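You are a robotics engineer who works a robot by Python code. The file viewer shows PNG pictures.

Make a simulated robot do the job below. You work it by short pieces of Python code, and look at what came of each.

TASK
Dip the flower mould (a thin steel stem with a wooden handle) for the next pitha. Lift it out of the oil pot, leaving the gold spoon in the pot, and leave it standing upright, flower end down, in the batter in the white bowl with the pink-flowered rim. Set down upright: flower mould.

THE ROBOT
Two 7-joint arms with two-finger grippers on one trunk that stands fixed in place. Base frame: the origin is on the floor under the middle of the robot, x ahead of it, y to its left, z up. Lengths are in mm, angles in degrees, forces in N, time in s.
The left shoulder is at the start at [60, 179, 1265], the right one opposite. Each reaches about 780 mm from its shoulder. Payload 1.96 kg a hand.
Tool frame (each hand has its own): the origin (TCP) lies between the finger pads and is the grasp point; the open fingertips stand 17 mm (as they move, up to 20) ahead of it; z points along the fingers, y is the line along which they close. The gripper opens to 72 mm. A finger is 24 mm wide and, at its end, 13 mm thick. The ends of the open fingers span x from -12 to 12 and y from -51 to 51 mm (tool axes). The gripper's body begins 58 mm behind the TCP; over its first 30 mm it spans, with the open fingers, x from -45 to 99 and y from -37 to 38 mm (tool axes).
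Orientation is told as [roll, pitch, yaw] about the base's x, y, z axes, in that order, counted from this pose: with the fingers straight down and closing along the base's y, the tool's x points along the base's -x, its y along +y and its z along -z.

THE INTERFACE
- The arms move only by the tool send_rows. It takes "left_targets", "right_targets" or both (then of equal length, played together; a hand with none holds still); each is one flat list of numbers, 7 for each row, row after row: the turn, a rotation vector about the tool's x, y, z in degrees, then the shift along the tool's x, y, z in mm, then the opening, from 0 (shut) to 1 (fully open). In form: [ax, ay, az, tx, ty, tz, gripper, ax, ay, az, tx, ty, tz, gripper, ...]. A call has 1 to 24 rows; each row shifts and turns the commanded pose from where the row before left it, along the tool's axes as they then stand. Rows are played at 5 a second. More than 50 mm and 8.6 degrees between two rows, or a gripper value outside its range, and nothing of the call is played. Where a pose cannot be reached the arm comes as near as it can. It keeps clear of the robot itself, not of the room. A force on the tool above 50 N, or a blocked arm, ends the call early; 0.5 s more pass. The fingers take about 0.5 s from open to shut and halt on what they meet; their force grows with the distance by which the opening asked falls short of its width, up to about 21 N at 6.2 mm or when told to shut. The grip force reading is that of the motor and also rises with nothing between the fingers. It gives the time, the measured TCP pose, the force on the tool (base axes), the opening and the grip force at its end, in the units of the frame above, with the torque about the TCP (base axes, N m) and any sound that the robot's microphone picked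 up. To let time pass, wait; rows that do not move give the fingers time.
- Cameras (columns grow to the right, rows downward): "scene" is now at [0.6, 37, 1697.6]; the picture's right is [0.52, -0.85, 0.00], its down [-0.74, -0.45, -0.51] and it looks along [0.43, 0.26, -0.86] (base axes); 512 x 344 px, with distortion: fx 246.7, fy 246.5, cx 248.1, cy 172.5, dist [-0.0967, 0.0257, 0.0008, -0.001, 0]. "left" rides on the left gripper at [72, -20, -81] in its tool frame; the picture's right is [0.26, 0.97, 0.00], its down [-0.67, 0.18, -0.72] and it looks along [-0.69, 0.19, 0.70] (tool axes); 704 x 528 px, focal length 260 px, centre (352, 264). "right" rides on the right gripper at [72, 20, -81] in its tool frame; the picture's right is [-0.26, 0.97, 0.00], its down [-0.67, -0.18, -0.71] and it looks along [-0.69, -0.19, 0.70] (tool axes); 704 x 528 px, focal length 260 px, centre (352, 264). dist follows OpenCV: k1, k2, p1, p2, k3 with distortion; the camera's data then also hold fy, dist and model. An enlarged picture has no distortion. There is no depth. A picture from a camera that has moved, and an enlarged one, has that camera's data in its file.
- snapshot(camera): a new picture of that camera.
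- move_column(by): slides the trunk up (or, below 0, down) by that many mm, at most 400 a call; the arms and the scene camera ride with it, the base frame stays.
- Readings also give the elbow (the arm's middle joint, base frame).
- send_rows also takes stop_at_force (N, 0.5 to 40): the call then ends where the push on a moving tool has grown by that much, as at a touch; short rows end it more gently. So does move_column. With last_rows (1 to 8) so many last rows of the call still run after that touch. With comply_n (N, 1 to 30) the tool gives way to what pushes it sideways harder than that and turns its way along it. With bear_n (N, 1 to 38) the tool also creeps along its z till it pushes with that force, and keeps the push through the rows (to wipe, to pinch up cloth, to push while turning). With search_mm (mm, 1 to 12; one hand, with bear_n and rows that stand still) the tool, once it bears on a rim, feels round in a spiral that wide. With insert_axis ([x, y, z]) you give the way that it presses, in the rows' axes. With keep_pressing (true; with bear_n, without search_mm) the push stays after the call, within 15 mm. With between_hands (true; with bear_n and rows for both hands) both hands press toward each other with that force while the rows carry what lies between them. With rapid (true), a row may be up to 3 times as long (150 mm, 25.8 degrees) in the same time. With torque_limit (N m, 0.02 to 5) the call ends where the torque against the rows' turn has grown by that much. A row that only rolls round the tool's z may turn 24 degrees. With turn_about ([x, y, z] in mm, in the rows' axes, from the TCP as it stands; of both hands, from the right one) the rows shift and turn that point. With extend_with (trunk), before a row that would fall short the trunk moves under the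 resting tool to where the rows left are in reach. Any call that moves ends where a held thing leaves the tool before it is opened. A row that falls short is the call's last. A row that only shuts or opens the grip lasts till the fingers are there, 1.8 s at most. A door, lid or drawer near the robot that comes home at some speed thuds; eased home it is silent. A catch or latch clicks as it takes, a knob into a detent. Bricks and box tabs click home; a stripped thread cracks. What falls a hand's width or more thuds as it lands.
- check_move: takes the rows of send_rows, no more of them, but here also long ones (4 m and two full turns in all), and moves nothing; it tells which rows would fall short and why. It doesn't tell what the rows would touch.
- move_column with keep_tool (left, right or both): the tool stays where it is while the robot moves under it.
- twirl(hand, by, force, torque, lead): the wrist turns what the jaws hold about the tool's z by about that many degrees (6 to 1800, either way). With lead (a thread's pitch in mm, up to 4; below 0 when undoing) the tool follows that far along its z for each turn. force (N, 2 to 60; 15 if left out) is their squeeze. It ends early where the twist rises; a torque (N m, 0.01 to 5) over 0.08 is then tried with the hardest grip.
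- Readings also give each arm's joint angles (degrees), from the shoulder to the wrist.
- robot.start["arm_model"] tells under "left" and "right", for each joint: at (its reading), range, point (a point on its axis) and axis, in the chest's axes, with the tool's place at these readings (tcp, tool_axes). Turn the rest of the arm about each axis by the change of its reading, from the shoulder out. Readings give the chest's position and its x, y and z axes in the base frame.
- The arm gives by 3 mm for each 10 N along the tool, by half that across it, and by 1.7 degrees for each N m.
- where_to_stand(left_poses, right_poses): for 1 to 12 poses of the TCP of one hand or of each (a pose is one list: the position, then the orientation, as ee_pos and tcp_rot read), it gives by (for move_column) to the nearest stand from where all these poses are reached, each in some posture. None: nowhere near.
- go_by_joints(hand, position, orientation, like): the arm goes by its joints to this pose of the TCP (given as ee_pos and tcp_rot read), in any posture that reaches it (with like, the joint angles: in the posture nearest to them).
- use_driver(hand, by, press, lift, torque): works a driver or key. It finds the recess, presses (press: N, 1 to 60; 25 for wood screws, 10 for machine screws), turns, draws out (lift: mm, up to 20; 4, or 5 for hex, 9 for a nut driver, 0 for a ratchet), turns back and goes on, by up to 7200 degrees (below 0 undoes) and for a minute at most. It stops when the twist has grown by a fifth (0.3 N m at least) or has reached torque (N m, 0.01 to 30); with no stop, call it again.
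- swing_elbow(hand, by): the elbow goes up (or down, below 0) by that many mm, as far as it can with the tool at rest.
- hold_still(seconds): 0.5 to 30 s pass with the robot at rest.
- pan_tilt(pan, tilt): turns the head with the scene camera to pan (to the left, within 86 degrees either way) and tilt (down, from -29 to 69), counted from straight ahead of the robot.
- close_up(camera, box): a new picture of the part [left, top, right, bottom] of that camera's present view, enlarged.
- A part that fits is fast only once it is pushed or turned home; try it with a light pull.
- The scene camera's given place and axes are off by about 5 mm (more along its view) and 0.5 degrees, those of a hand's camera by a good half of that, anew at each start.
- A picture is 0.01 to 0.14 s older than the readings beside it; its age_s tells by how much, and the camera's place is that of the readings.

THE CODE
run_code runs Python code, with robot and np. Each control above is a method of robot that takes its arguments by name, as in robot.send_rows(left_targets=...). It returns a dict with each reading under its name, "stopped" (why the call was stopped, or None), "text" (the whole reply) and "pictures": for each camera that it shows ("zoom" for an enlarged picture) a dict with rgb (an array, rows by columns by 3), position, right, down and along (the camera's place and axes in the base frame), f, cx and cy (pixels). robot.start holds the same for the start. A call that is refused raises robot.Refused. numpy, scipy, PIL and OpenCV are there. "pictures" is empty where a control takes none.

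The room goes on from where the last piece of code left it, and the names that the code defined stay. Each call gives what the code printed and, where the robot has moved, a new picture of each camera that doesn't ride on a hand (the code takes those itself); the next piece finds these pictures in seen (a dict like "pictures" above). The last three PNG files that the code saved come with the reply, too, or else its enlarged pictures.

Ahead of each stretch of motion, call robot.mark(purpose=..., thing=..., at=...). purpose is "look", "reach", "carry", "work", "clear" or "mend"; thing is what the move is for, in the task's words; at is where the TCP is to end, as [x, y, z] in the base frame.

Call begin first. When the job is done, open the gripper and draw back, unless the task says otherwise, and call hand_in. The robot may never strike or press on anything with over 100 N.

Request:
begin()

```text
The code runs in /workdir/runs/start0.
t: 0.0
left_ee_pos: [325.0, 302.0, 1135.0]
left_tcp_rot: [0.0, 0.0, -0.1]
left_contact_force: [0.1, -0.8, -0.9]
left_wrist_torque: [0.0, 0.01, 0.01]
left_grip_width: 72.0
left_grip_force: 0.1
left_joint angles: [24.3, 4.4, -0.7, 133.5, 0.1, 42.1, -25.0]
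left_elbow: [112.9, 204.2, 1530.9]
right_ee_pos: [337.4, -47.7, 1188.1]
right_tcp_rot: [0.0, 0.0, 0.0]
right_contact_force: [0.2, -0.9, 0.3]
right_wrist_torque: [0.02, 0.0, 0.01]
right_grip_width: 72.2
right_grip_force: 0.1
right_joint angles: [-21.4, -0.4, 3.8, 126.9, 0.0, 53.6, 25.2]
right_elbow: [89.7, -164.3, 1534.6]
trunk travel left (down, up): [-810.0, 180.0]
chest position: [1.1, 0.3, 1263.8]
chest axes: [[1.0, 0.0, -0.0009], [0.0, 1.0, -0.0006], [0.0009, 0.0006, 1.0]]
head pan, tilt: [31.4, 59.4]
at 0 s; pictures: scene
```

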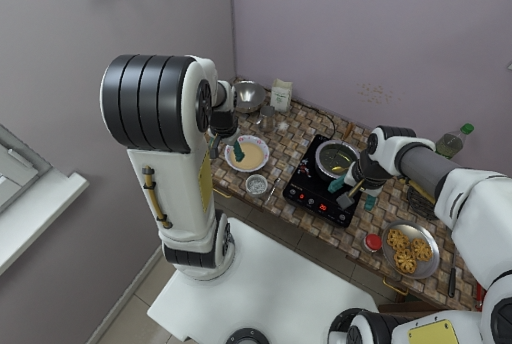

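```python
from PIL import Image
print(robot.start.keys())
print(robot.start['arm_model'])
def sv(p,name):
    Image.fromarray(np.asarray(p['rgb']).astype(np.uint8)).save(name)
def info(p): print({k:v for k,v in p.items() if k!='rgb'}, p['rgb'].shape)
s0=robot.start['pictures']['scene']; info(s0)
z=robot.close_up(camera='scene',box=[290,115,400,225])['pictures']['zoom']; sv(z,'z1.png'); info(z); z1=z
l=robot.snapshot(camera='left')['pictures']['left']; sv(l,'l.png'); info(l); l0=l
r=robot.snapshot(camera='right')['pictures']['right']; sv(r,'r.png'); info(r); r0=r
```

```text
dict_keys(['stopped', 'text', 't', 'left_ee_pos', 'left_tcp_rot', 'left_contact_force', 'left_wrist_torque', 'left_grip_width', 'left_grip_force', 'left_joint angles', 'left_elbow', 'right_ee_pos', 'right_tcp_rot', 'right_contact_force', 'right_wrist_torque', 'right_grip_width', 'right_grip_force', 'right_joint angles', 'right_elbow', 'trunk travel left (down, up)', 'chest position', 'chest axes', 'head pan, tilt', 'pictures', 'arm_model'])
{'left': {'at': [24.26, 4.4, -0.73, 133.45, 0.07, 42.15, -25.04], 'range': [[-129.0, 129.0], [-18.0, 155.0], [-147.0, 147.0], [2.0, 147.0], [-164.0, 164.0], [-115.0, 55.0], [-172.0, 172.0]], 'point': [[58.9, 177.8, -99.4], [58.8, 177.8, 0.6], [64.4, 180.3, 81.3], [108.7, 200.7, 267.1], [192.8, 240.0, 216.1], [322.4, 300.6, 58.4], [322.5, 300.6, -11.6]], 'axis': [[-0.0009, -0.0006, 1.0], [-0.4109, 0.9117, 0.0002], [-0.069, -0.0309, -0.9971], [-0.4224, 0.9064, 0.0011], [-0.6086, -0.2846, 0.7407], [-0.4233, 0.906, 0.0003], [-0.0009, -0.0007, 1.0]], 'slides': [False, False, False, False, False, False, False], 'tcp': [322.6, 300.7, -129.6], 'tool_axes': [[-1.0, 0.0, -0.0009], [0.0, 1.0, 0.0007], [0.0009, 0.0007, -1.0]]}, 'right': {'at': [-21.38, -0.45, 3.83, 126.86, 0.03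, 53.58, 25.2], 'range': [[-129.0, 129.0], [-18.0, 155.0], [-147.0, 147.0], [2.0, 147.0], [-164.0, 164.0], [-115.0, 55.0], [-172.0, 172.0]], 'point': [[58.9, -179.3, -99.7], [58.8, -179.3, 0.3], [58.1, -179.6, 81.3], [87.9, -165.5, 270.6], [179.4, -122.4, 239.0], [334.5, -49.5, 112.8], [334.6, -49.4, 42.8]], 'axis': [[0.0009, 0.0006, -1.0], [-0.3645, 0.9312, 0.0002], [-0.0082, -0.0034, 1.0], [-0.4259, 0.9048, -0.0004], [0.7288, 0.3428, -0.5927], [-0.4257, 0.9049, 0.0], [0.001, 0.0005, -1.0]], 'slides': [False, False, False, False, False, False, False], 'tcp': [334.7, -49.4, -75.2], 'tool_axes': [[-1.0, 0.0001, -0.001], [0.0001, 1.0, 0.0005], [0.001, 0.0005, -1.0]]}}
{'position': array([6.0000e-01, 3.7000e+01, 1.6976e+03]), 'right': array([ 0.5209, -0.8536,  0.    ]), 'down': array([-0.7354, -0.4487, -0.5078]), 'along': array([ 0.4335,  0.2645, -0.8615]), 'f': 246.7, 'cx': 248.1, 'cy': 172.5, 'fy': 246.5, 'dist': array([-0.0967,  0.0257,  0.0008, -0.001 ,  0.    ]), 'model': 'radial', 'age_s': 0.051} (344, 512, 3)
{'position': array([6.0000e-01, 3.7000e+01, 1.6976e+03]), 'right': array([ 0.5209, -0.8536,  0.    ]), 'down': array([-0.7354, -0.4487, -0.5078]), 'along': array([ 0.4335,  0.2645, -0.8615]), 'f': 743.1, 'cx': -46.4, 'cy': 181.0, 'age_s': 0.051} (346, 512, 3)
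{'position': array([ 252.6,  283. , 1214.8]), 'right': array([-0.2605,  0.9655, -0.001 ]), 'down': array([0.6749, 0.1828, 0.715 ]), 'along': array([ 0.6904,  0.1856, -0.6992]), 'f': 260.0, 'cx': 352.0, 'cy': 264.0, 'age_s': 0.053} (528, 704, 3)
{'position': array([ 265. ,  -29.2, 1267.7]), 'right': array([ 2.630e-01,  9.648e-01, -5.000e-04]), 'down': array([ 0.6754, -0.1838,  0.7142]), 'along': array([ 0.689 , -0.1882, -0.6999]), 'f': 260.0, 'cx': 352.0, 'cy': 264.0, 'age_s': 0.031} (528, 704, 3)
at 0 s; pictures: z1.png, l.png, r.png
```

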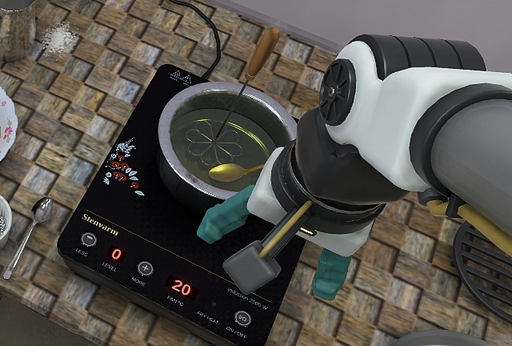

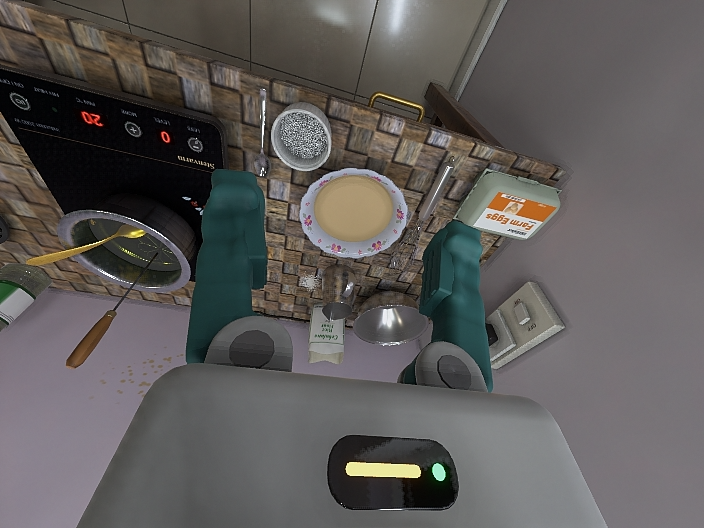

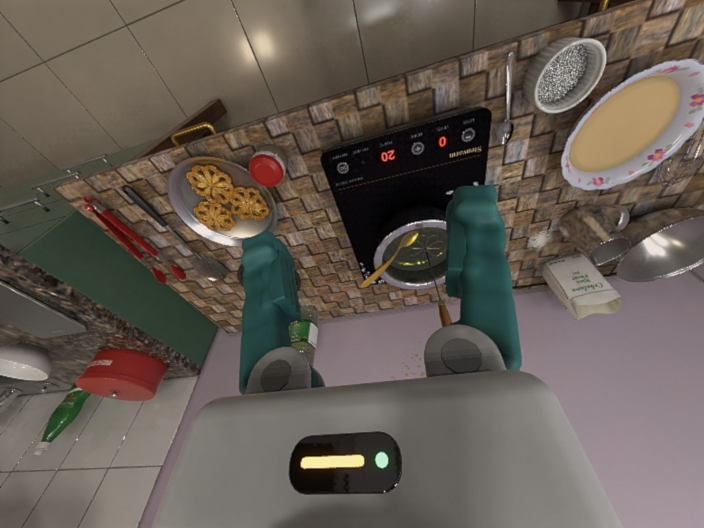

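```python
def cu(cam,box,name):
    z=robot.close_up(camera=cam,box=box)['pictures']['zoom']; sv(z,name); info(z); return z
z2=cu('scene',[310,115,370,185],'z2.png')
z3=cu('left',[10,190,230,380],'z3.png')
z4=cu('right',[350,200,490,340],'z4.png')
```

```text
{'position': array([6.0000e-01, 3.7000e+01, 1.6976e+03]), 'right': array([ 0.5209, -0.8536,  0.    ]), 'down': array([-0.7354, -0.4487, -0.5078]), 'along': array([ 0.4335,  0.2645, -0.8615]), 'f': 1181.1, 'cx': -194.2, 'cy': 284.2, 'age_s': 0.051} (346, 512, 3)
{'position': array([ 252.6,  283. , 1214.8]), 'right': array([-0.2605,  0.9655, -0.001 ]), 'down': array([0.6749, 0.1828, 0.715 ]), 'along': array([ 0.6904,  0.1856, -0.6992]), 'f': 722.6, 'cx': 978.2, 'cy': 205.6, 'age_s': 0.053} (528, 704, 3)
{'position': array([ 265. ,  -29.2, 1267.7]), 'right': array([ 2.630e-01,  9.648e-01, -5.000e-04]), 'down': array([ 0.6754, -0.1838,  0.7142]), 'along': array([ 0.689 , -0.1882, -0.6999]), 'f': 980.7, 'cx': 95.5, 'cy': 241.4, 'age_s': 0.031} (528, 704, 3)
at 0 s; pictures: z2.png, z3.png, z4.png
```

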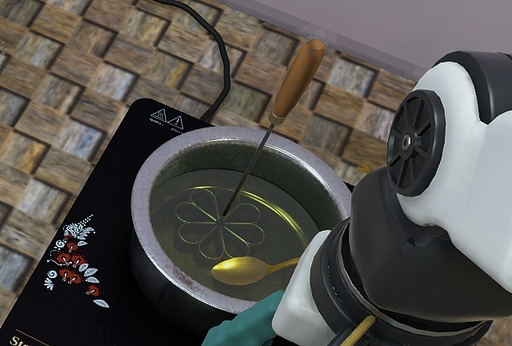

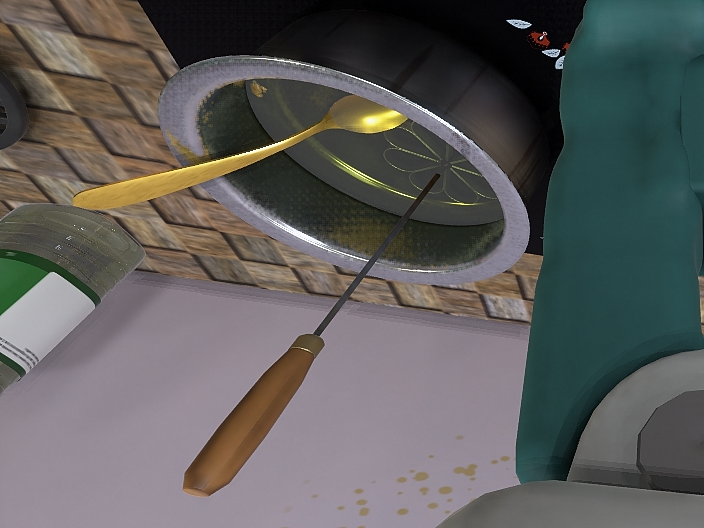

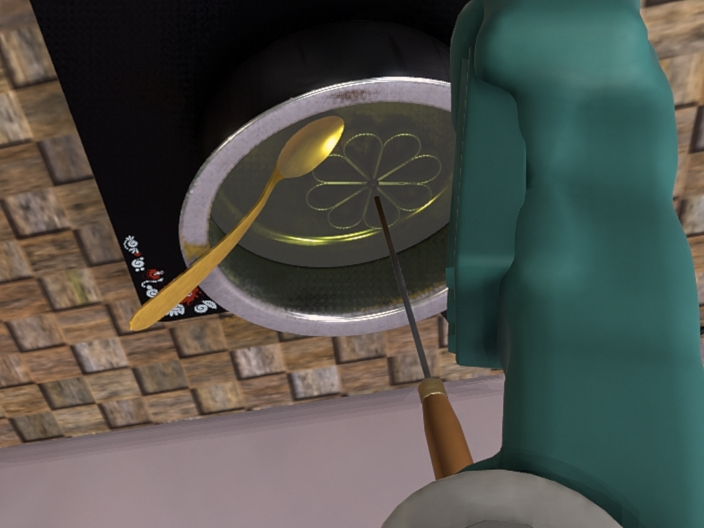

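```python
import cv2
def ray(p,u,v):
    if 'dist' in p:
        K=np.array([[p['f'],0,p['cx']],[0,p['fy'],p['cy']],[0,0,1]])
        x,y=cv2.undistortPoints(np.array([[[u,v]]],float),K,np.array(p['dist']))[0,0]
    else:
        x=(u-p['cx'])/p['f']; y=(v-p['cy'])/p['f']
    d=x*np.array(p['right'])+y*np.array(p['down'])+np.array(p['along'])
    return np.array(p['position'],float), d/np.linalg.norm(d)
def tri(*obs):
    A=np.zeros((3,3));b=np.zeros(3);rs=[]
    for p,u,v in obs:
        o,d=ray(p,u,v);M=np.eye(3)-np.outer(d,d);A+=M;b+=M@o;rs.append((o,M))
    X=np.linalg.solve(A,b)
    return X.round(1),[round(float(np.linalg.norm(M@(X-o))),1) for o,M in rs]
def onz(p,u,v,z):
    o,d=ray(p,u,v);return o+d*(z-o[2])/d[2]
def proj(p,X):
    d=np.array(X,float)-p['position'];w=d@p['along']
    return np.array([p['cx']+p['f']*(d@p['right'])/w,p['cy']+p['f']*(d@p['down'])/w])
print('top',tri((z2,317,44),(z3,197,490)))
print('ferrule',tri((z2,273,122),(z3,316,335),(z4,429,379)), tri((z3,316,335),(z4,429,379)))
print('flower',tri((z2,221,221),(z3,444,167),(z4,374,184)),tri((z3,444,167),(z4,374,184)))
print('spoon tip',tri((z2,211,272),(z4,343,121)))
print('spoon end',tri((z3,73,202),(z4,131,329)))
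z5=cu('scene',[215,125,285,185],'z5.png')
z6=cu('left',[280,150,430,275],'z6.png')
z7=cu('right',[544,45,704,205],'z7.png')
```

```text
top (array([ 659.7,   25.3, 1078.5]), [0.9, 0.9])
ferrule (array([660.1,  24.6, 994.1]), [2.4, 0.6, 2.7]) (array([663.4,  22.8, 992.8]), [1.0, 1.0])
flower (array([659.8,  24.5, 861.1]), [1.5, 0.3, 1.8]) (array([661.7,  23.6, 860.1]), [0.9, 0.9])
spoon tip (array([605.5,  12.2, 865.5]), [2.8, 2.8])
spoon end (array([ 648.5, -115.6,  943.4]), [2.2, 2.2])
{'position': array([6.0000e-01, 3.7000e+01, 1.6976e+03]), 'right': array([ 0.5209, -0.8536,  0.    ]), 'down': array([-0.7354, -0.4487, -0.5078]), 'along': array([ 0.4335,  0.2645, -0.8615]), 'f': 1411.5, 'cx': 244.9, 'cy': 273.8, 'age_s': 0.051} (346, 512, 3)
{'position': array([ 252.6,  283. , 1214.8]), 'right': array([-0.2605,  0.9655, -0.001 ]), 'down': array([0.6749, 0.1828, 0.715 ]), 'along': array([ 0.6904,  0.1856, -0.6992]), 'f': 1098.4, 'cx': 339.3, 'cy': 481.5, 'age_s': 0.053} (528, 704, 3)
{'position': array([ 265. ,  -29.2, 1267.7]), 'right': array([ 2.630e-01,  9.648e-01, -5.000e-04]), 'down': array([ 0.6754, -0.1838,  0.7142]), 'along': array([ 0.689 , -0.1882, -0.6999]), 'f': 858.1, 'cx': -457.6, 'cy': 722.7, 'age_s': 0.031} (528, 704, 3)
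at 0 s; pictures: z5.png, z6.png, z7.png
```

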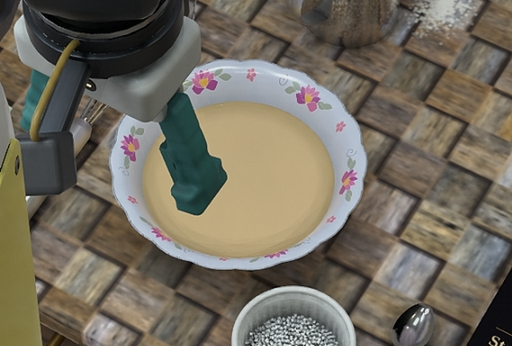

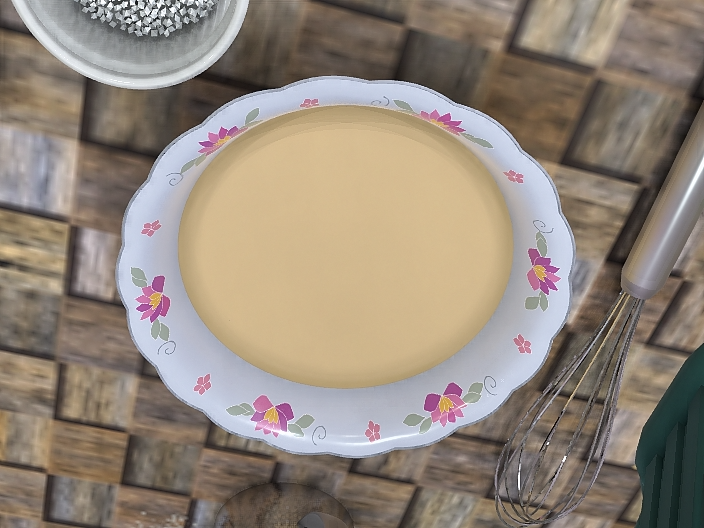

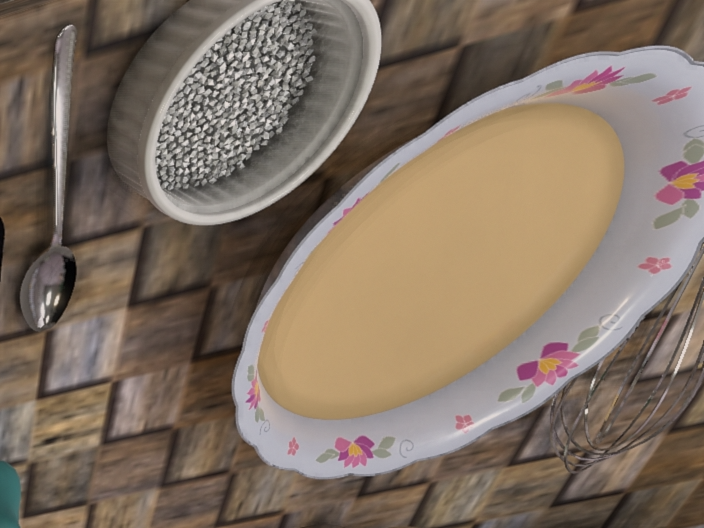

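```python
for a in [((251,74),(372,431),(463,422)),((308,97),(270,415),(353,451)),((203,81),(445,404),(546,366)),((341,126),(203,384),(293,446)),((348,182),(154,298),(254,390))]:
    print(tri((z5,*a[0]),(z6,*a[1]),(z7,*a[2])), tri((z6,*a[1]),(z7,*a[2])))
from scipy.optimize import least_squares
def fitcirc(obs,x0):
    def res(x):
        r=[]
        for p,pts in obs:
            for u,v in pts:
                P=onz(p,u,v,x[2]); r.append(np.hypot(P[0]-x[0],P[1]-x[1])-x[3])
        return r
    s=least_squares(res,x0);return s.x.round(1),np.round(np.std(s.fun),2)
bat=[(z6,[(179,245),(345,104),(513,240),(345,388),(230,350),(460,352)]),(z7,[(258,365),(330,418),(624,160),(560,102),(480,357)]),(z5,[(333,178),(240,102),(240,257),(143,185)])]
print('batter',fitcirc(bat,[520,360,850,60]))
rim=[(z6,[(117,270),(345,76),(576,255),(345,458),(165,150),(510,135),(175,395),(515,395)]),(z7,[(232,390),(330,478),(640,46),(530,430),(440,120)]),(z5,[(367,170),(240,60),(240,270),(110,165)])]
print('rim',fitcirc(rim,[520,360,860,80]))
pot=[(z3,[(159,105),(230,56),(529,240),(440,286),(400,97),(280,238)]),(z4,[(179,225),(380,77),(340,335),(260,116),(220,308)]),(z2,[(131,210),(230,126),(340,180),(170,280)])]
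print('pot',fitcirc(pot,[660,0,920,80]))
print('spoon on table', tri((z7,47,330),(l0,262,177)), tri((z7,69,26),(l0,263,89)))
z8=cu('left',[270,240,450,375],'z8.png')
z9=cu('scene',[200,60,340,160],'z9.png')
z10=cu('left',[55,290,145,375],'z10.png')
```

```text
(array([602. , 394.5, 824. ]), [4.0, 1.8, 4.6]) (array([604.2, 393.8, 824.1]), [2.9, 2.9])
(array([606.1, 344.6, 823.1]), [4.1, 2.2, 4.9]) (array([608.3, 343.7, 823. ]), [3.2, 3.2])
(array([579.8, 424.8, 820. ]), [4.5, 2.1, 5.4]) (array([581.8, 423.9, 820.6]), [3.4, 3.4])
(array([592.7, 309.2, 825.8]), [3.1, 1.7, 4.3]) (array([594.7, 308.8, 825.5]), [2.8, 2.8])
(array([552.4, 280.1, 823.3]), [3.4, 2.1, 5.1]) (array([554.3, 279.6, 823.3]), [3.5, 3.5])
batter (array([524.8, 359.6, 803.1,  73.7]), np.float64(2.4))
rim (array([518.9, 356.2, 840.2,  95.9]), np.float64(4.97))
pot (array([635.5,   9.1, 910.5,  91.6]), np.float64(2.42))
spoon on table (array([511.2, 186.9, 785.6]), [4.2, 4.2]) (array([377.6, 183.1, 774.9]), [3.6, 3.6])
{'position': array([ 252.6,  283. , 1214.8]), 'right': array([-0.2605,  0.9655, -0.001 ]), 'down': array([0.6749, 0.1828, 0.715 ]), 'along': array([ 0.6904,  0.1856, -0.6992]), 'f': 1017.0, 'cx': 320.7, 'cy': 93.9, 'age_s': 0.053} (528, 704, 3)
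{'position': array([6.0000e-01, 3.7000e+01, 1.6976e+03]), 'right': array([ 0.5209, -0.8536,  0.    ]), 'down': array([-0.7354, -0.4487, -0.5078]), 'along': array([ 0.4335,  0.2645, -0.8615]), 'f': 818.7, 'cx': 179.5, 'cy': 387.0, 'age_s': 0.051} (346, 512, 3)
{'position': array([ 252.6,  283. , 1214.8]), 'right': array([-0.2605,  0.9655, -0.001 ]), 'down': array([0.6749, 0.1828, 0.715 ]), 'along': array([ 0.6904,  0.1856, -0.6992]), 'f': 1615.3, 'cx': 1917.4, 'cy': -161.5, 'age_s': 0.053} (528, 704, 3)
at 0 s; pictures: z8.png, z9.png, z10.png
```

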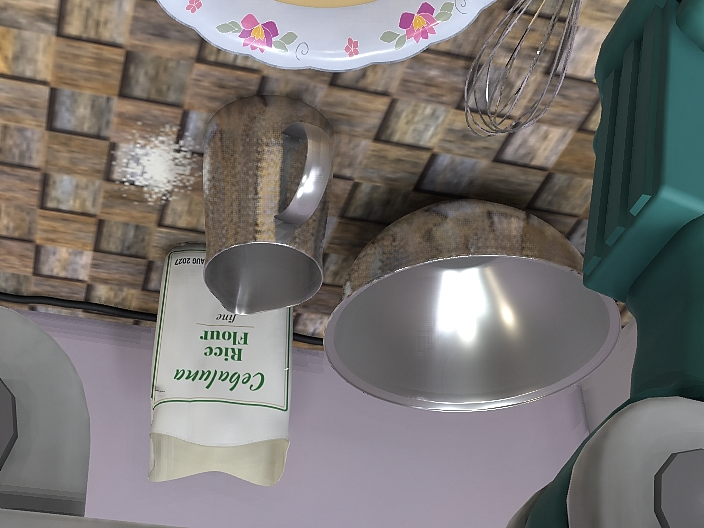

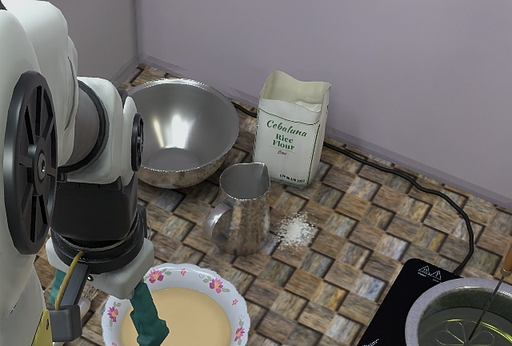

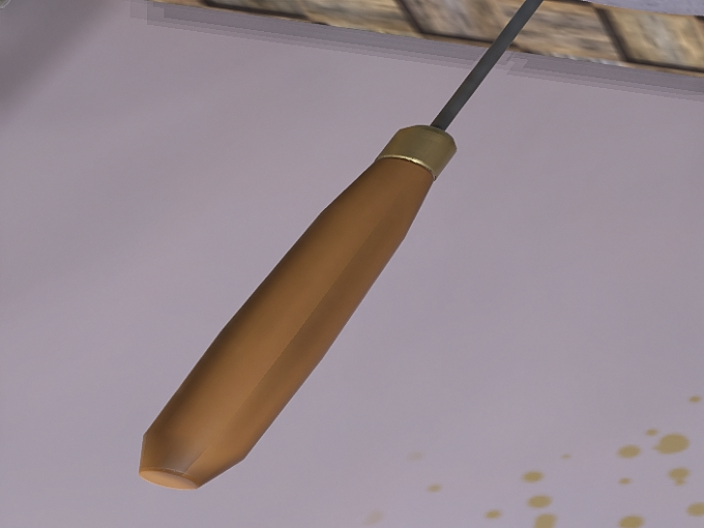

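```python
H=np.array([660.3,24.5])
def prof(p,u,v):
    o,d=ray(p,u,v); t=((H-o[:2])@d[:2])/(d[:2]@d[:2]); P=o+t*d
    return round(P[2],1), round(float(np.cross(np.r_[d[:2]/np.linalg.norm(d[:2]),0],np.r_[P[:2]-H,0])[2]),1)
for uv in [(144,435),(245,460),(225,330),(325,358),(323,211),(406,237),(377,160),(436,180),(400,130),(455,143),(139,470),(198,488),(432,125),(446,130)]:
    print(uv,prof(z10,*uv))
print('flower radius',[np.linalg.norm(onz(z4,u,v,858)[:2]-onz(z4,374,184,858)[:2]).round(1) for u,v in [(441,168),(306,197),(365,133),(345,229),(405,133)]])
print('spoon',tri((z2,270,268),(z3,327,122),(z4,278,174)))
# table plane: warp three views to the plane
def projf(p,X):
    d=X-p['position'];w=d@p['along'];x=(d@p['right'])/w;y=(d@p['down'])/w
    if 'dist' in p:
        k1,k2,p1,p2,k3=p['dist'];r2=x*x+y*y;g=1+k1*r2+k2*r2*r2
        x,y=x*g+2*p1*x*y+p2*(r2+2*x*x),y*g+p1*(r2+2*y*y)+2*p2*x*y
    return p['cx']+p['f']*x,p['cy']+p.get('fy',p['f'])*y
def ortho(p,z,x0,x1,y0,y1,s=1):
    xs=np.arange(x1,x0,-s);ys=np.arange(y1,y0,-s)
    X=np.stack(np.broadcast_arrays(xs[:,None],ys[None,:],np.array(z,float)),-1).astype(float)
    u,v=projf(p,X)
    return cv2.remap(np.asarray(p['rgb']).astype(np.uint8),u.astype(np.float32),v.astype(np.float32),cv2.INTER_CUBIC)
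for z in [760,765,770,775,780]:
    a=ortho(l0,z,385,500,160,230);b=ortho(r0,z,385,500,160,230);c=ortho(s0,z,385,500,160,230)
    g=lambda i:cv2.cvtColor(i,cv2.COLOR_RGB2GRAY).astype(np.float32)
    print(z,cv2.phaseCorrelate(g(a),g(b)),cv2.phaseCorrelate(g(a),g(c)))
Image.fromarray(np.hstack([ortho(p,826,400,640,240,480,0.6) for p in (z6,z7,z5)])).save('o1.png')
Image.fromarray(np.hstack([ortho(p,856,560,740,-70,110,0.45) for p in (z3,z4,z2)])).save('o2.png')
z11=cu('right',[395,222,450,268],'z11.png')
```

```text
(144, 435) (np.float64(1072.0), -8.3)
(245, 460) (np.float64(1071.9), 8.5)
(225, 330) (np.float64(1049.1), -8.6)
(325, 358) (np.float64(1048.9), 9.2)
(323, 211) (np.float64(1019.8), -8.0)
(406, 237) (np.float64(1019.5), 8.0)
(377, 160) (np.float64(1005.2), -5.8)
(436, 180) (np.float64(1005.1), 6.0)
(400, 130) (np.float64(997.0), -5.9)
(455, 143) (np.float64(995.4), 4.6)
(139, 470) (np.float64(1078.3), -5.2)
(198, 488) (np.float64(1078.9), 4.8)
(432, 125) (np.float64(993.2), -1.4)
(446, 130) (np.float64(993.2), 1.5)
flower radius [np.float64(36.7), np.float64(38.1), np.float64(38.9), np.float64(37.1), np.float64(38.0)]
spoon (array([626.2, -26.5, 873.2]), [1.0, 2.1, 2.3])
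760 ((7.796700504436224, -1.7665314634550882), 0.011336489297725537) ((-0.6372918163034669, 1.3918880958648998), 0.042476725136792216)
765 ((0.8486598010421105, 1.3100390114847116), -0.07866979484204893) ((-0.7524295498196949, 1.2844040221179682), 0.04991512342735573)
770 ((0.22575361806691063, 3.2625865033528), -0.037055240957825274) ((0.030943578025933505, 0.44187394848490413), 0.06799126333660549)
775 ((4.71435817484668, -0.1074692067078189), -0.021159033753253797) ((0.3980776704382194, 0.45189632426156123), 0.10793584828023557)
780 ((0.8352428835129402, 0.29160518839891125), 0.08980438775486416) ((0.13648487844474033, 0.10898964508637476), 0.1803689095709059)
{'position': array([ 265. ,  -29.2, 1267.7]), 'right': array([ 2.630e-01,  9.648e-01, -5.000e-04]), 'down': array([ 0.6754, -0.1838,  0.7142]), 'along': array([ 0.689 , -0.1882, -0.6999]), 'f': 2984.8, 'cx': -457.2, 'cy': 482.1, 'age_s': 0.031} (528, 704, 3)
at 0 s; pictures: o1.png, o2.png, z11.png
```

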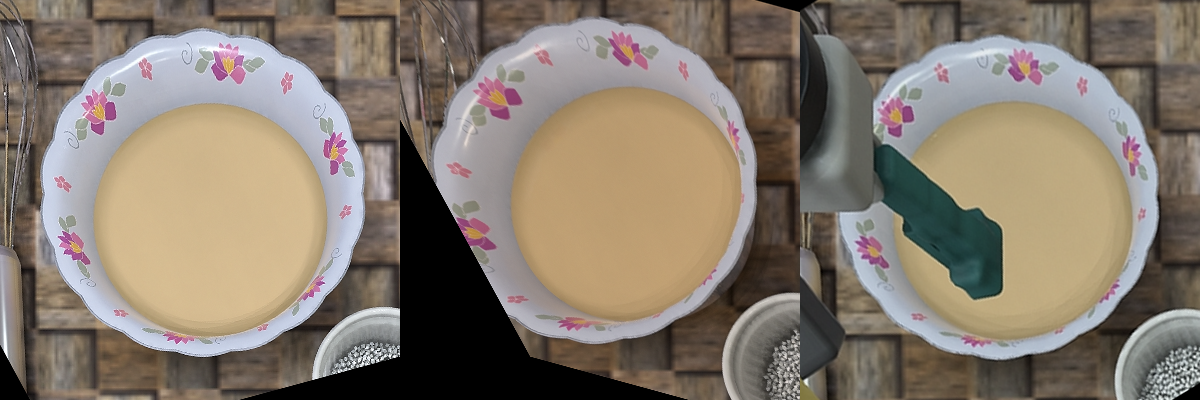

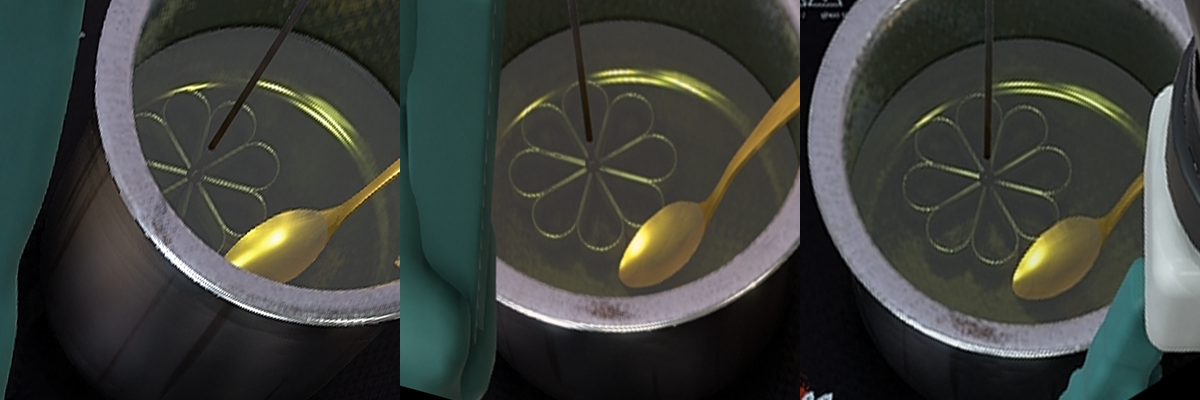

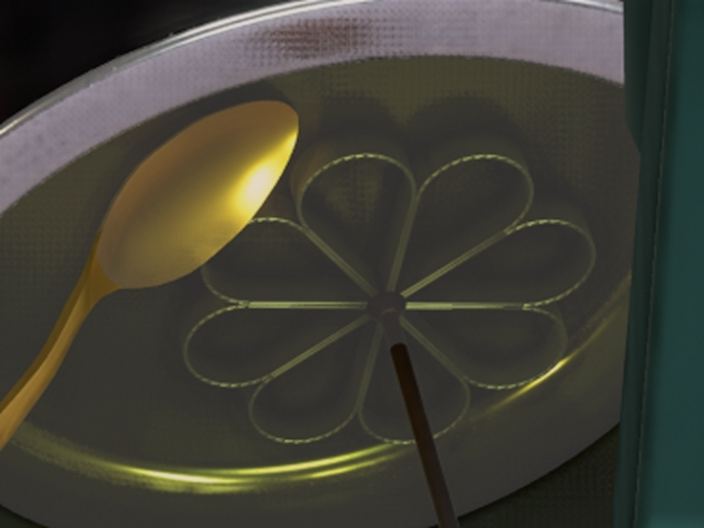

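```python
from scipy.spatial.transform import Rotation as Rot
zl=cu('left',[110,215,175,275],'zl.png')
zs=cu('scene',[325,148,358,180],'zs.png')
# table correspondences by ortho template matching
views={'l':[robot.close_up(camera='left',box=b)['pictures']['zoom'] for b in ([20,20,300,230],[220,70,500,330])],
       'r':[robot.close_up(camera='right',box=b)['pictures']['zoom'] for b in ([400,10,704,300],[280,50,560,330])],
       's':[robot.close_up(camera='scene',box=b)['pictures']['zoom'] for b in ([240,90,380,225],)]}
Z0=780
box=(350,800,-100,480)
def best(vs):
    out=None
    for p in vs:
        o=ortho(p,Z0,*box)
        out=o if out is None else np.where((out.sum(2)==0)[...,None],o,out)
    return out
O={k:best(v) for k,v in views.items()}
Image.fromarray(np.hstack([O[k] for k in 'lrs'])).save('o3.png')
```

```text
{'position': array([ 252.6,  283. , 1214.8]), 'right': array([-0.2605,  0.9655, -0.001 ]), 'down': array([0.6749, 0.1828, 0.715 ]), 'along': array([ 0.6904,  0.1856, -0.6992]), 'f': 2288.4, 'cx': 2195.6, 'cy': 431.2, 'age_s': 0.053} (528, 704, 3)
{'position': array([6.0000e-01, 3.7000e+01, 1.6976e+03]), 'right': array([ 0.5209, -0.8536,  0.    ]), 'down': array([-0.7354, -0.4487, -0.5078]), 'along': array([ 0.4335,  0.2645, -0.8615]), 'f': 2608.4, 'cx': -748.7, 'cy': 264.7, 'age_s': 0.051} (346, 512, 3)
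at 0 s; pictures: zl.png, zs.png, o3.png
```

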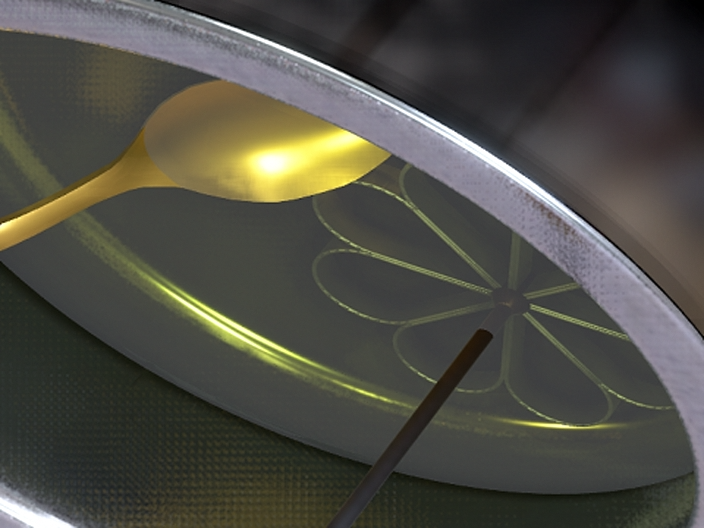

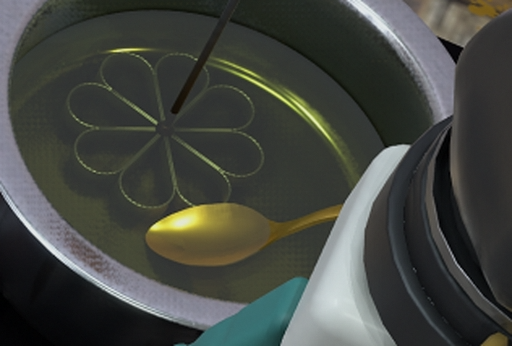

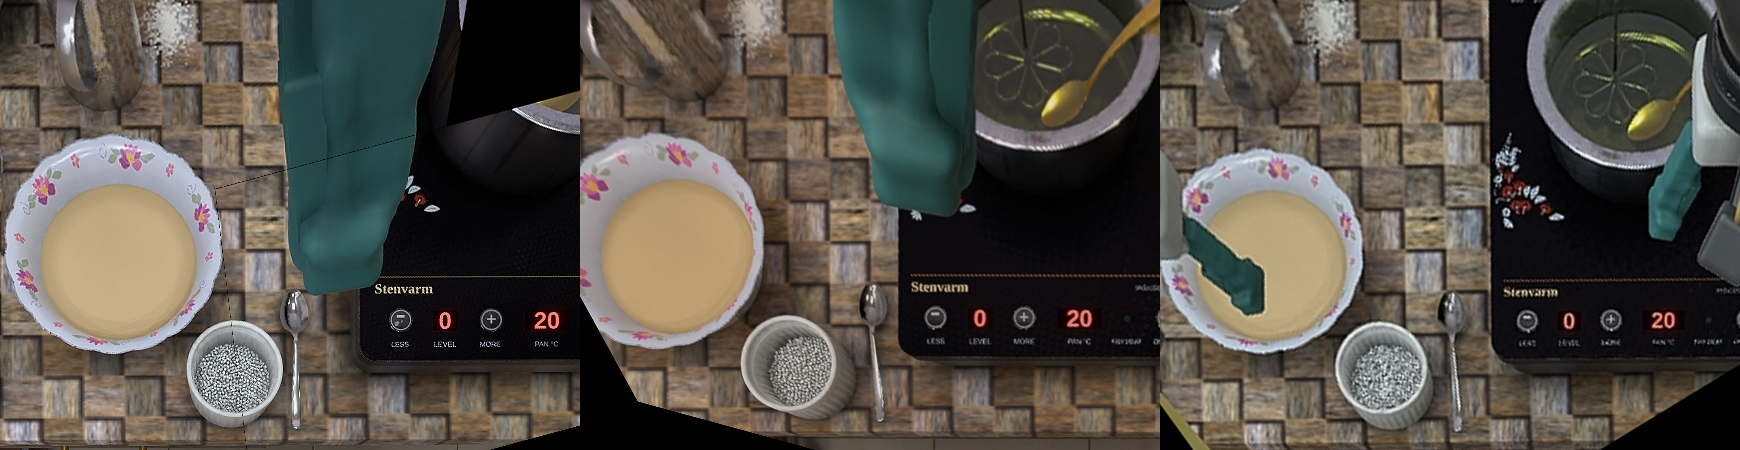

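```python
G={k:cv2.GaussianBlur(cv2.cvtColor(O[k],cv2.COLOR_RGB2GRAY),(0,0),1.0) for k in O}
base={'l':l0,'r':r0,'s':z1}
def match(k,i,j,h=14,w=14):
    T=G['s'][i-h:i+h+1,j-h:j+h+1];S=G[k][i-h-w:i+h+w+1,j-h-w:j+h+w+1]
    if S.shape!=(2*(h+w)+1,)*2: return None
    m=cv2.matchTemplate(S,T,cv2.TM_CCOEFF_NORMED);a,b=np.unravel_index(m.argmax(),m.shape)
    if m.max()<0.88 or a in(0,2*w) or b in(0,2*w): return None
    pa=lambda x,y,z:0.5*(x-z)/(x-2*y+z)
    return i+a-w+pa(*m[a-1:a+2,b]),j+b-w+pa(*m[a,b-1:b+2])
tp=[]
for i,j in [(i,j) for i in range(30,421,20) for j in (175,200,225,245,260,285,305)]+[(i,j) for i in (395,415) for j in list(range(40,160,25))+list(range(330,460,25))]:
    if np.hypot(i-240,j-110)<125 or np.hypot(i-375,j-230)<68 or (275<j<315 and i>270) or (j<190 and i<110): continue
    ob=[('s',(i,j))]+[(k,m) for k in 'lr' if (m:=match(k,i,j))]
    if len(ob)>1:
        tp.append([(k,(lambda d:d/np.linalg.norm(d))(np.array([800-a,480-b,Z0])-base[k]['position'])) for k,(a,b) in ob])
print(len(tp),sum(len(t)==3 for t in tp))
def ob(*a): return [(k,ray(p,u,v)[1]) for k,p,u,v in a]
fp={'top':ob(('s',z2,317,44),('l',z10,168,479)),
 'ferr':ob(('s',z2,273,122),('l',z10,439,127),('r',z4,429,379)),
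 'flower':ob(('s',zs,165,127),('l',zl,508,301),('r',z11,386,304)),
 'oil':ob(('s',zs,175,111),('l',zl,486,334),('r',z11,399,348)),
 'tip':ob(('s',zs,146,239),('r',z11,292,106)),
 'neck':ob(('s',zs,271,230),('l',zl,146,142),('r',z11,104,262)),
 'send':ob(('l',z3,73,202),('r',z4,131,329))}
for n,a in enumerate([((251,74),(372,431),(463,422)),((308,97),(270,415),(353,451)),((203,81),(445,404),(546,366)),((341,126),(203,384),(293,446)),((348,182),(154,298),(254,390))]):
    fp['b%d'%n]=ob(('s',z5,*a[0]),('l',z6,*a[1]),('r',z7,*a[2]))
def corr(x,k):
    i='lrs'.index(k)*6; return base[k]['position']+x[i:i+3],Rot.from_rotvec(np.radians(x[i+3:i+6])).as_matrix()
def trix(x,t):
    A=np.zeros((3,3));b=np.zeros(3);rs=[]
    for k,d in t:
        o,R=corr(x,k);d=R@d;M=np.eye(3)-np.outer(d,d);A+=M;b+=M@o;rs.append((o,M))
    X=np.linalg.solve(A,b);return X,np.concatenate([M@(X-o) for o,M in rs])
def res(x):
    r=[x[:18]/np.array([2,2,2,.25,.25,.25]*2+[4,4,4,.4,.4,.4])]
    for t in tp:
        X,e=trix(x,t);r+= [e/0.5,[(X[2]-x[18])/1.2]]
    for t in fp.values(): r.append(trix(x,t)[1]/0.5)
    return np.concatenate(r)
S=least_squares(res,np.r_[np.zeros(18),778],loss='soft_l1');xb=S.x
print(xb.round(2),np.std(S.fun))
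for n,t in fp.items():
    X,e=trix(xb,t);print(n,X.round(1),np.abs(e).max().round(1))
def fix(p,k,x=None):
    o,R=corr(xb,k);q=dict(p);q['position']=o
    for a in('right','down','along'):q[a]=R@p[a]
    return q
kk={id(z6):'l',id(z7):'r',id(z5):'s',id(z3):'l',id(z4):'r',id(z2):'s'}
print('batter',fitcirc([(fix(p,kk[id(p)]),pts) for p,pts in bat],[520,360,810,60]))
print('pot',fitcirc([(fix(p,kk[id(p)]),pts) for p,pts in pot],[660,0,920,80]))
Image.fromarray(np.hstack([ortho(fix(p,k),832,400,640,240,480,0.6) for p,k in ((z6,'l'),(z7,'r'),(z5,'s'))])).save('o1.png')
Image.fromarray(np.hstack([ortho(fix(p,k),868,580,720,-50,90,0.35) for p,k in ((zl,'l'),(z11,'r'),(zs,'s'))])).save('o2.png')
```

```text
74 56
[ 1.3900e+00 -4.4000e-01 -7.3000e-01  1.3000e-01  2.0000e-02  8.0000e-02
 -5.9600e+00  8.0000e-02  5.1000e-01 -1.3000e-01 -1.0000e-02  1.9000e-01
  4.5800e+00  1.4700e+00  7.8000e-01 -1.0000e-02  2.0000e-01 -3.0000e-01
  7.7086e+02] 0.36638569927080417
top [ 663.4   23.7 1076.6] 0.0
ferr [662.4  24.5 991. ] 0.2
flower [661.7  24.3 855.5] 0.6
oil [663.1  24.2 865.1] 0.6
tip [613.5  11.8 850.4] 0.2
neck [627.1 -26.  866. ] 2.0
send [ 650.5 -116.2  939.7] 0.5
b0 [597.6 392.3 827.7] 0.3
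b1 [602.6 343.5 825.6] 0.2
b2 [574.9 421.9 824.5] 0.3
b3 [589.7 308.5 827.7] 0.9
b4 [549.9 279.7 824.8] 0.8
batter (array([521.3, 358.5, 806.5,  72.8]), np.float64(1.36))
pot (array([636.9,   8.4, 907.5,  91.8]), np.float64(1.04))
at 0 s; pictures: o1.png, o2.png
```

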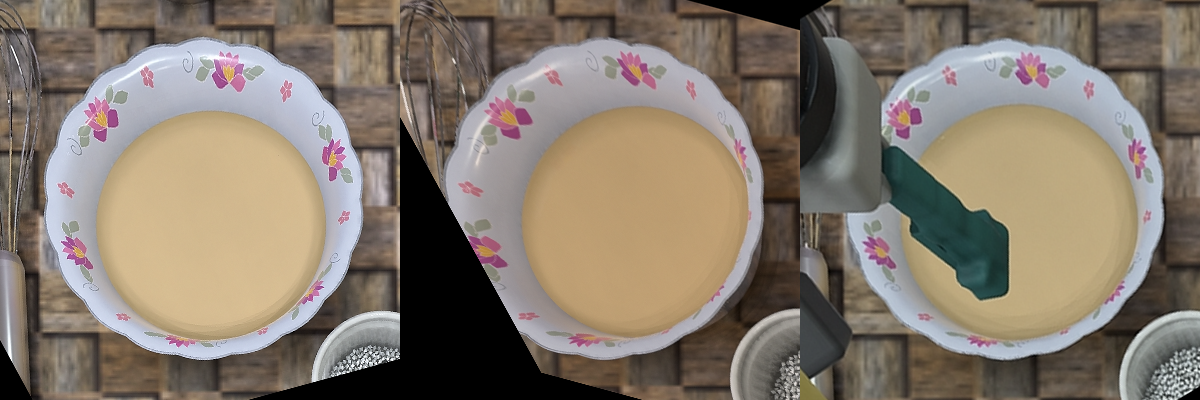

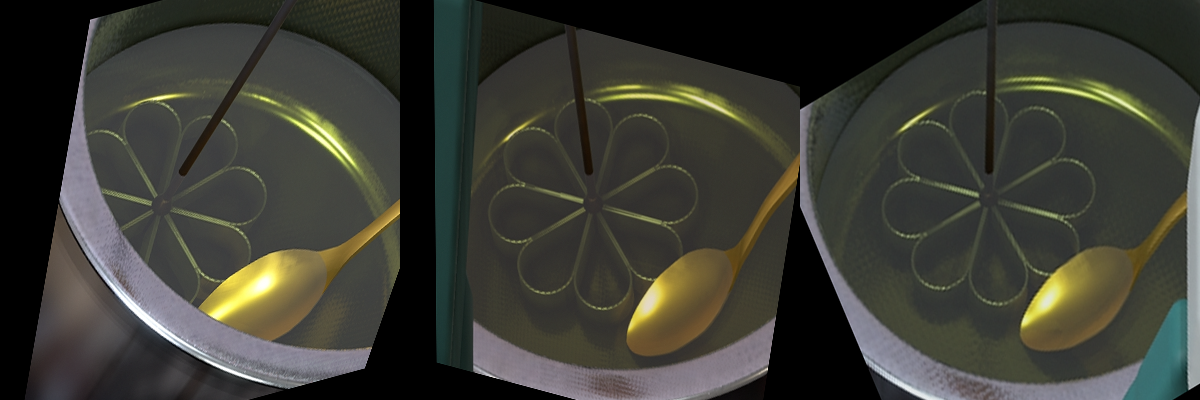

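```python
R0=np.diag([-1.,1,-1])
def Rof(rpy): return Rot.from_euler('xyz',rpy,degrees=True).as_matrix()@R0
def rpyof(R): return Rot.from_matrix(R@R0.T).as_euler('xyz',degrees=True)
def rows(cur,poses):
    p,R=cur;out=[]
    for q,Q,g in poses:
        out+=list(np.degrees(Rot.from_matrix(R.T@Q).as_rotvec()))+list(R.T@(q-p))+[g];p,R=q,Q
    return [float(a) for a in out]
def slerp(A,B,s): return A@Rot.from_rotvec(s*Rot.from_matrix(A.T@B).as_rotvec()).as_matrix()
def bez(P,s):
    P=[np.array(p,float) for p in P]
    while len(P)>1:P=[(1-s)*a+s*b for a,b in zip(P,P[1:])]
    return P[0]
sm=lambda s:s*s*(3-2*s)
cur=(np.array(robot.start['left_ee_pos'],float),Rof(robot.start['left_tcp_rot']))
Rg=Rof([0,-55,-25]);Pg=np.array([663,24,1048.])
pre=Pg-65*Rg[:,2]
n=16
path=[(bez([cur[0],cur[0]+[110,-40,5],pre-50*Rg[:,2],pre],sm(i/n)),slerp(cur[1],Rg,sm(i/n)),1-0.35*sm(i/n)) for i in range(1,n+1)]
rw=rows(cur,path);print(np.round(np.array(rw).reshape(-1,7),1))
Rb=Rof([0,-55,5])
test=path+[(Pg,Rg,.65),(Pg+[0,0,100],Rg,.65),(np.array([521,358,1120.]),Rb,.65),(np.array([521,358,980.]),Rb,.65),(np.array([521,358,980.])-110*Rb[:,2],Rb,.65)]
print(robot.check_move(left_targets=rows(cur,test))['text'])
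```

```text
[[  0.1  -0.6   0.3  -3.7  -1.4  -0.2   1. ]
 [  0.4  -1.7   0.7 -10.7  -4.5  -0.2   1. ]
 [  0.6  -2.7   1.1 -17.   -8.5   0.6   1. ]
 [  0.8  -3.5   1.5 -22.6 -13.3   2.7   0.9]
 [  0.9  -4.1   1.7 -27.3 -18.2   6.    0.9]
 [  1.   -4.6   1.9 -30.6 -22.4  10.3   0.9]
 [  1.1  -4.9   2.1 -32.  -25.   15.1   0.9]
 [  1.1  -5.    2.1 -31.1 -25.5  19.4   0.8]
 [  1.1  -5.    2.1 -28.  -23.7  22.5   0.8]
 [  1.1  -4.9   2.1 -23.2 -20.1  23.5   0.8]
 [  1.   -4.6   1.9 -17.3 -15.3  22.3   0.7]
 [  0.9  -4.1   1.7 -11.4 -10.2  19.    0.7]
 [  0.8  -3.5   1.5  -6.3  -5.8  14.6   0.7]
 [  0.6  -2.7   1.1  -2.7  -2.5   9.8   0.7]
 [  0.4  -1.7   0.7  -0.7  -0.7   5.4   0.7]
 [  0.1  -0.6   0.3  -0.1  -0.    1.7   0.6]]
every row is in reach
at 0 s; pictures: scene
```

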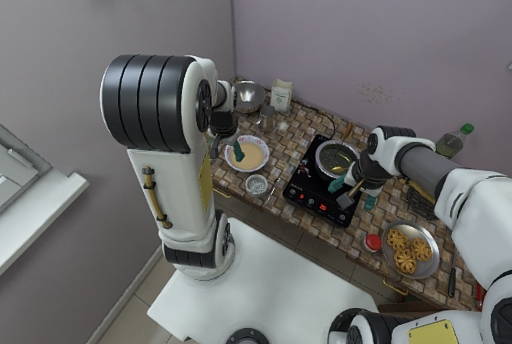

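```python
robot.mark(purpose='reach',thing='flower mould',at=Pg.tolist())
r=robot.send_rows(left_targets=rw);print(r['text'])
cur=path[-1][:2];print(cur[0],rpyof(cur[1]))
l1=robot.snapshot(camera='left')['pictures']['left'];sv(l1,'l.png');info(l1)
for z in (1077,1048,991):print(proj(l1,[663,24,z]),proj(fix(l1,'r') if False else l1,[660.3,24.5,z+2]))
```

```text
t: 4.9
left_ee_pos: [614.5, 46.8, 1084.3]
left_tcp_rot: [-0.2, -54.9, -24.8]
left_contact_force: [0.2, 0.1, -0.6]
left_wrist_torque: [-0.02, 0.01, 0.01]
left_grip_width: 46.7
left_grip_force: 0.0
left_joint angles: [21.4, 52.5, 37.8, 101.4, 4.4, -17.2, -39.4]
left_elbow: [284.0, 243.8, 1406.9]
right_ee_pos: [337.8, -47.9, 1188.4]
right_tcp_rot: [-0.1, 0.1, 0.0]
right_contact_force: [0.0, 0.7, -0.3]
right_wrist_torque: [0.01, 0.01, 0.01]
right_grip_width: 72.2
right_grip_force: 0.0
right_joint angles: [-21.4, -0.6, 3.9, 126.9, 0.0, 53.7, 25.3]
right_elbow: [89.7, -164.3, 1534.6]
left joints allow a turn about the tool's z of: [230.0, -260.0]
trunk travel left (down, up): [-810.0, 180.0]
chest position: [3.4, 0.3, 1264.2]
chest axes: [[1.0, 0.0, -0.0018], [0.0, 1.0, -0.0003], [0.0018, 0.0003, 1.0]]
head pan, tilt: [31.4, 59.4]
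[ 614.74374803   46.50225985 1085.28246836] [-3.18055468e-15 -5.50000000e+01 -2.50000000e+01]
{'position': array([ 508.2,   73.8, 1070.8]), 'right': array([ 0.2693,  0.9386, -0.2159]), 'down': array([-0.1015,  0.2507,  0.9628]), 'along': array([ 0.9577, -0.2374,  0.1627]), 'f': 260.0, 'cx': 352.0, 'cy': 264.0, 'age_s': 0.043} (528, 704, 3)
[341.68087924 228.12288009] [340.39642169 231.39403064]
[351.7803139  180.61356013] [350.61253597 183.25092069]
[373.5192389   78.35025741] [372.63401545  79.4754069 ]
at 5 s; pictures: scene, l.png
```

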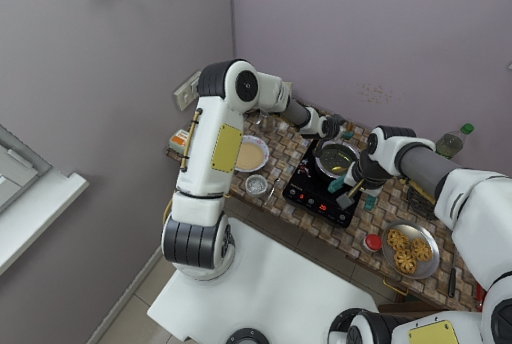

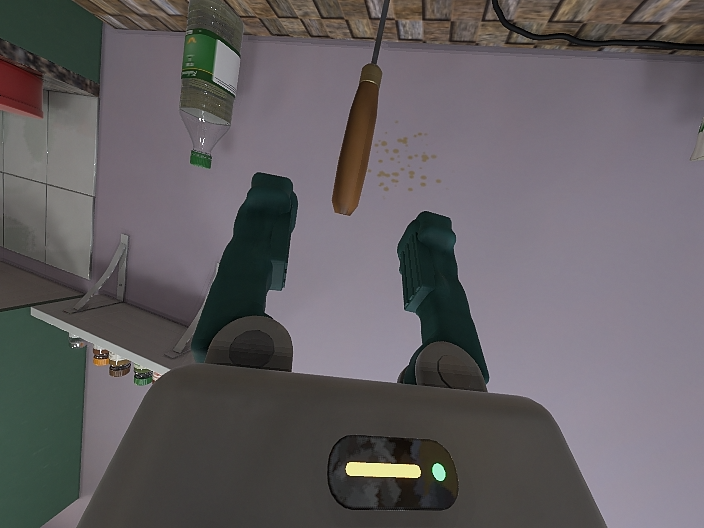

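```python
la=cu('left',[270,0,470,240],'la.png')
sa=cu('scene',[305,105,375,165],'sa.png')
ra=cu('right',[390,220,560,390],'ra.png')
print(tri((l1,343,214),(z10,168,479)),tri((l1,373,65),(z10,439,127)))
print(tri((l1,343,214),(z2,317,44)),tri((l1,373,65),(z2,273,122)))
```

```text
{'position': array([ 508.2,   73.8, 1070.8]), 'right': array([ 0.2693,  0.9386, -0.2159]), 'down': array([-0.1015,  0.2507,  0.9628]), 'along': array([ 0.9577, -0.2374,  0.1627]), 'f': 572.1, 'cx': 312.4, 'cy': 580.8, 'age_s': 0.043} (528, 704, 3)
{'position': array([   2.1,   36.5, 1697.6]), 'right': array([ 5.209e-01, -8.536e-01, -7.000e-04]), 'down': array([-0.7358, -0.4486, -0.5073]), 'along': array([ 0.4328,  0.2648, -0.8618]), 'f': 1365.8, 'cx': -266.3, 'cy': 387.3, 'age_s': 0.041} (346, 512, 3)
{'position': array([ 265.5,  -29.3, 1268. ]), 'right': array([ 0.2631,  0.9648, -0.0011]), 'down': array([ 0.6762, -0.1836,  0.7136]), 'along': array([ 0.6883, -0.1884, -0.7005]), 'f': 807.7, 'cx': -30.0, 'cy': 136.7, 'age_s': 0.021} (528, 704, 3)
(array([ 678.6,   15.2, 1070.4]), [3.3, 3.3]) (array([659.1,  24. , 990. ]), [3.3, 3.3])
(array([ 669.2,   23.4, 1069.1]), [2.5, 2.5]) (array([663.4,  24.5, 986.1]), [2.9, 2.9])
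at 5 s; pictures: la.png, sa.png, ra.png
```

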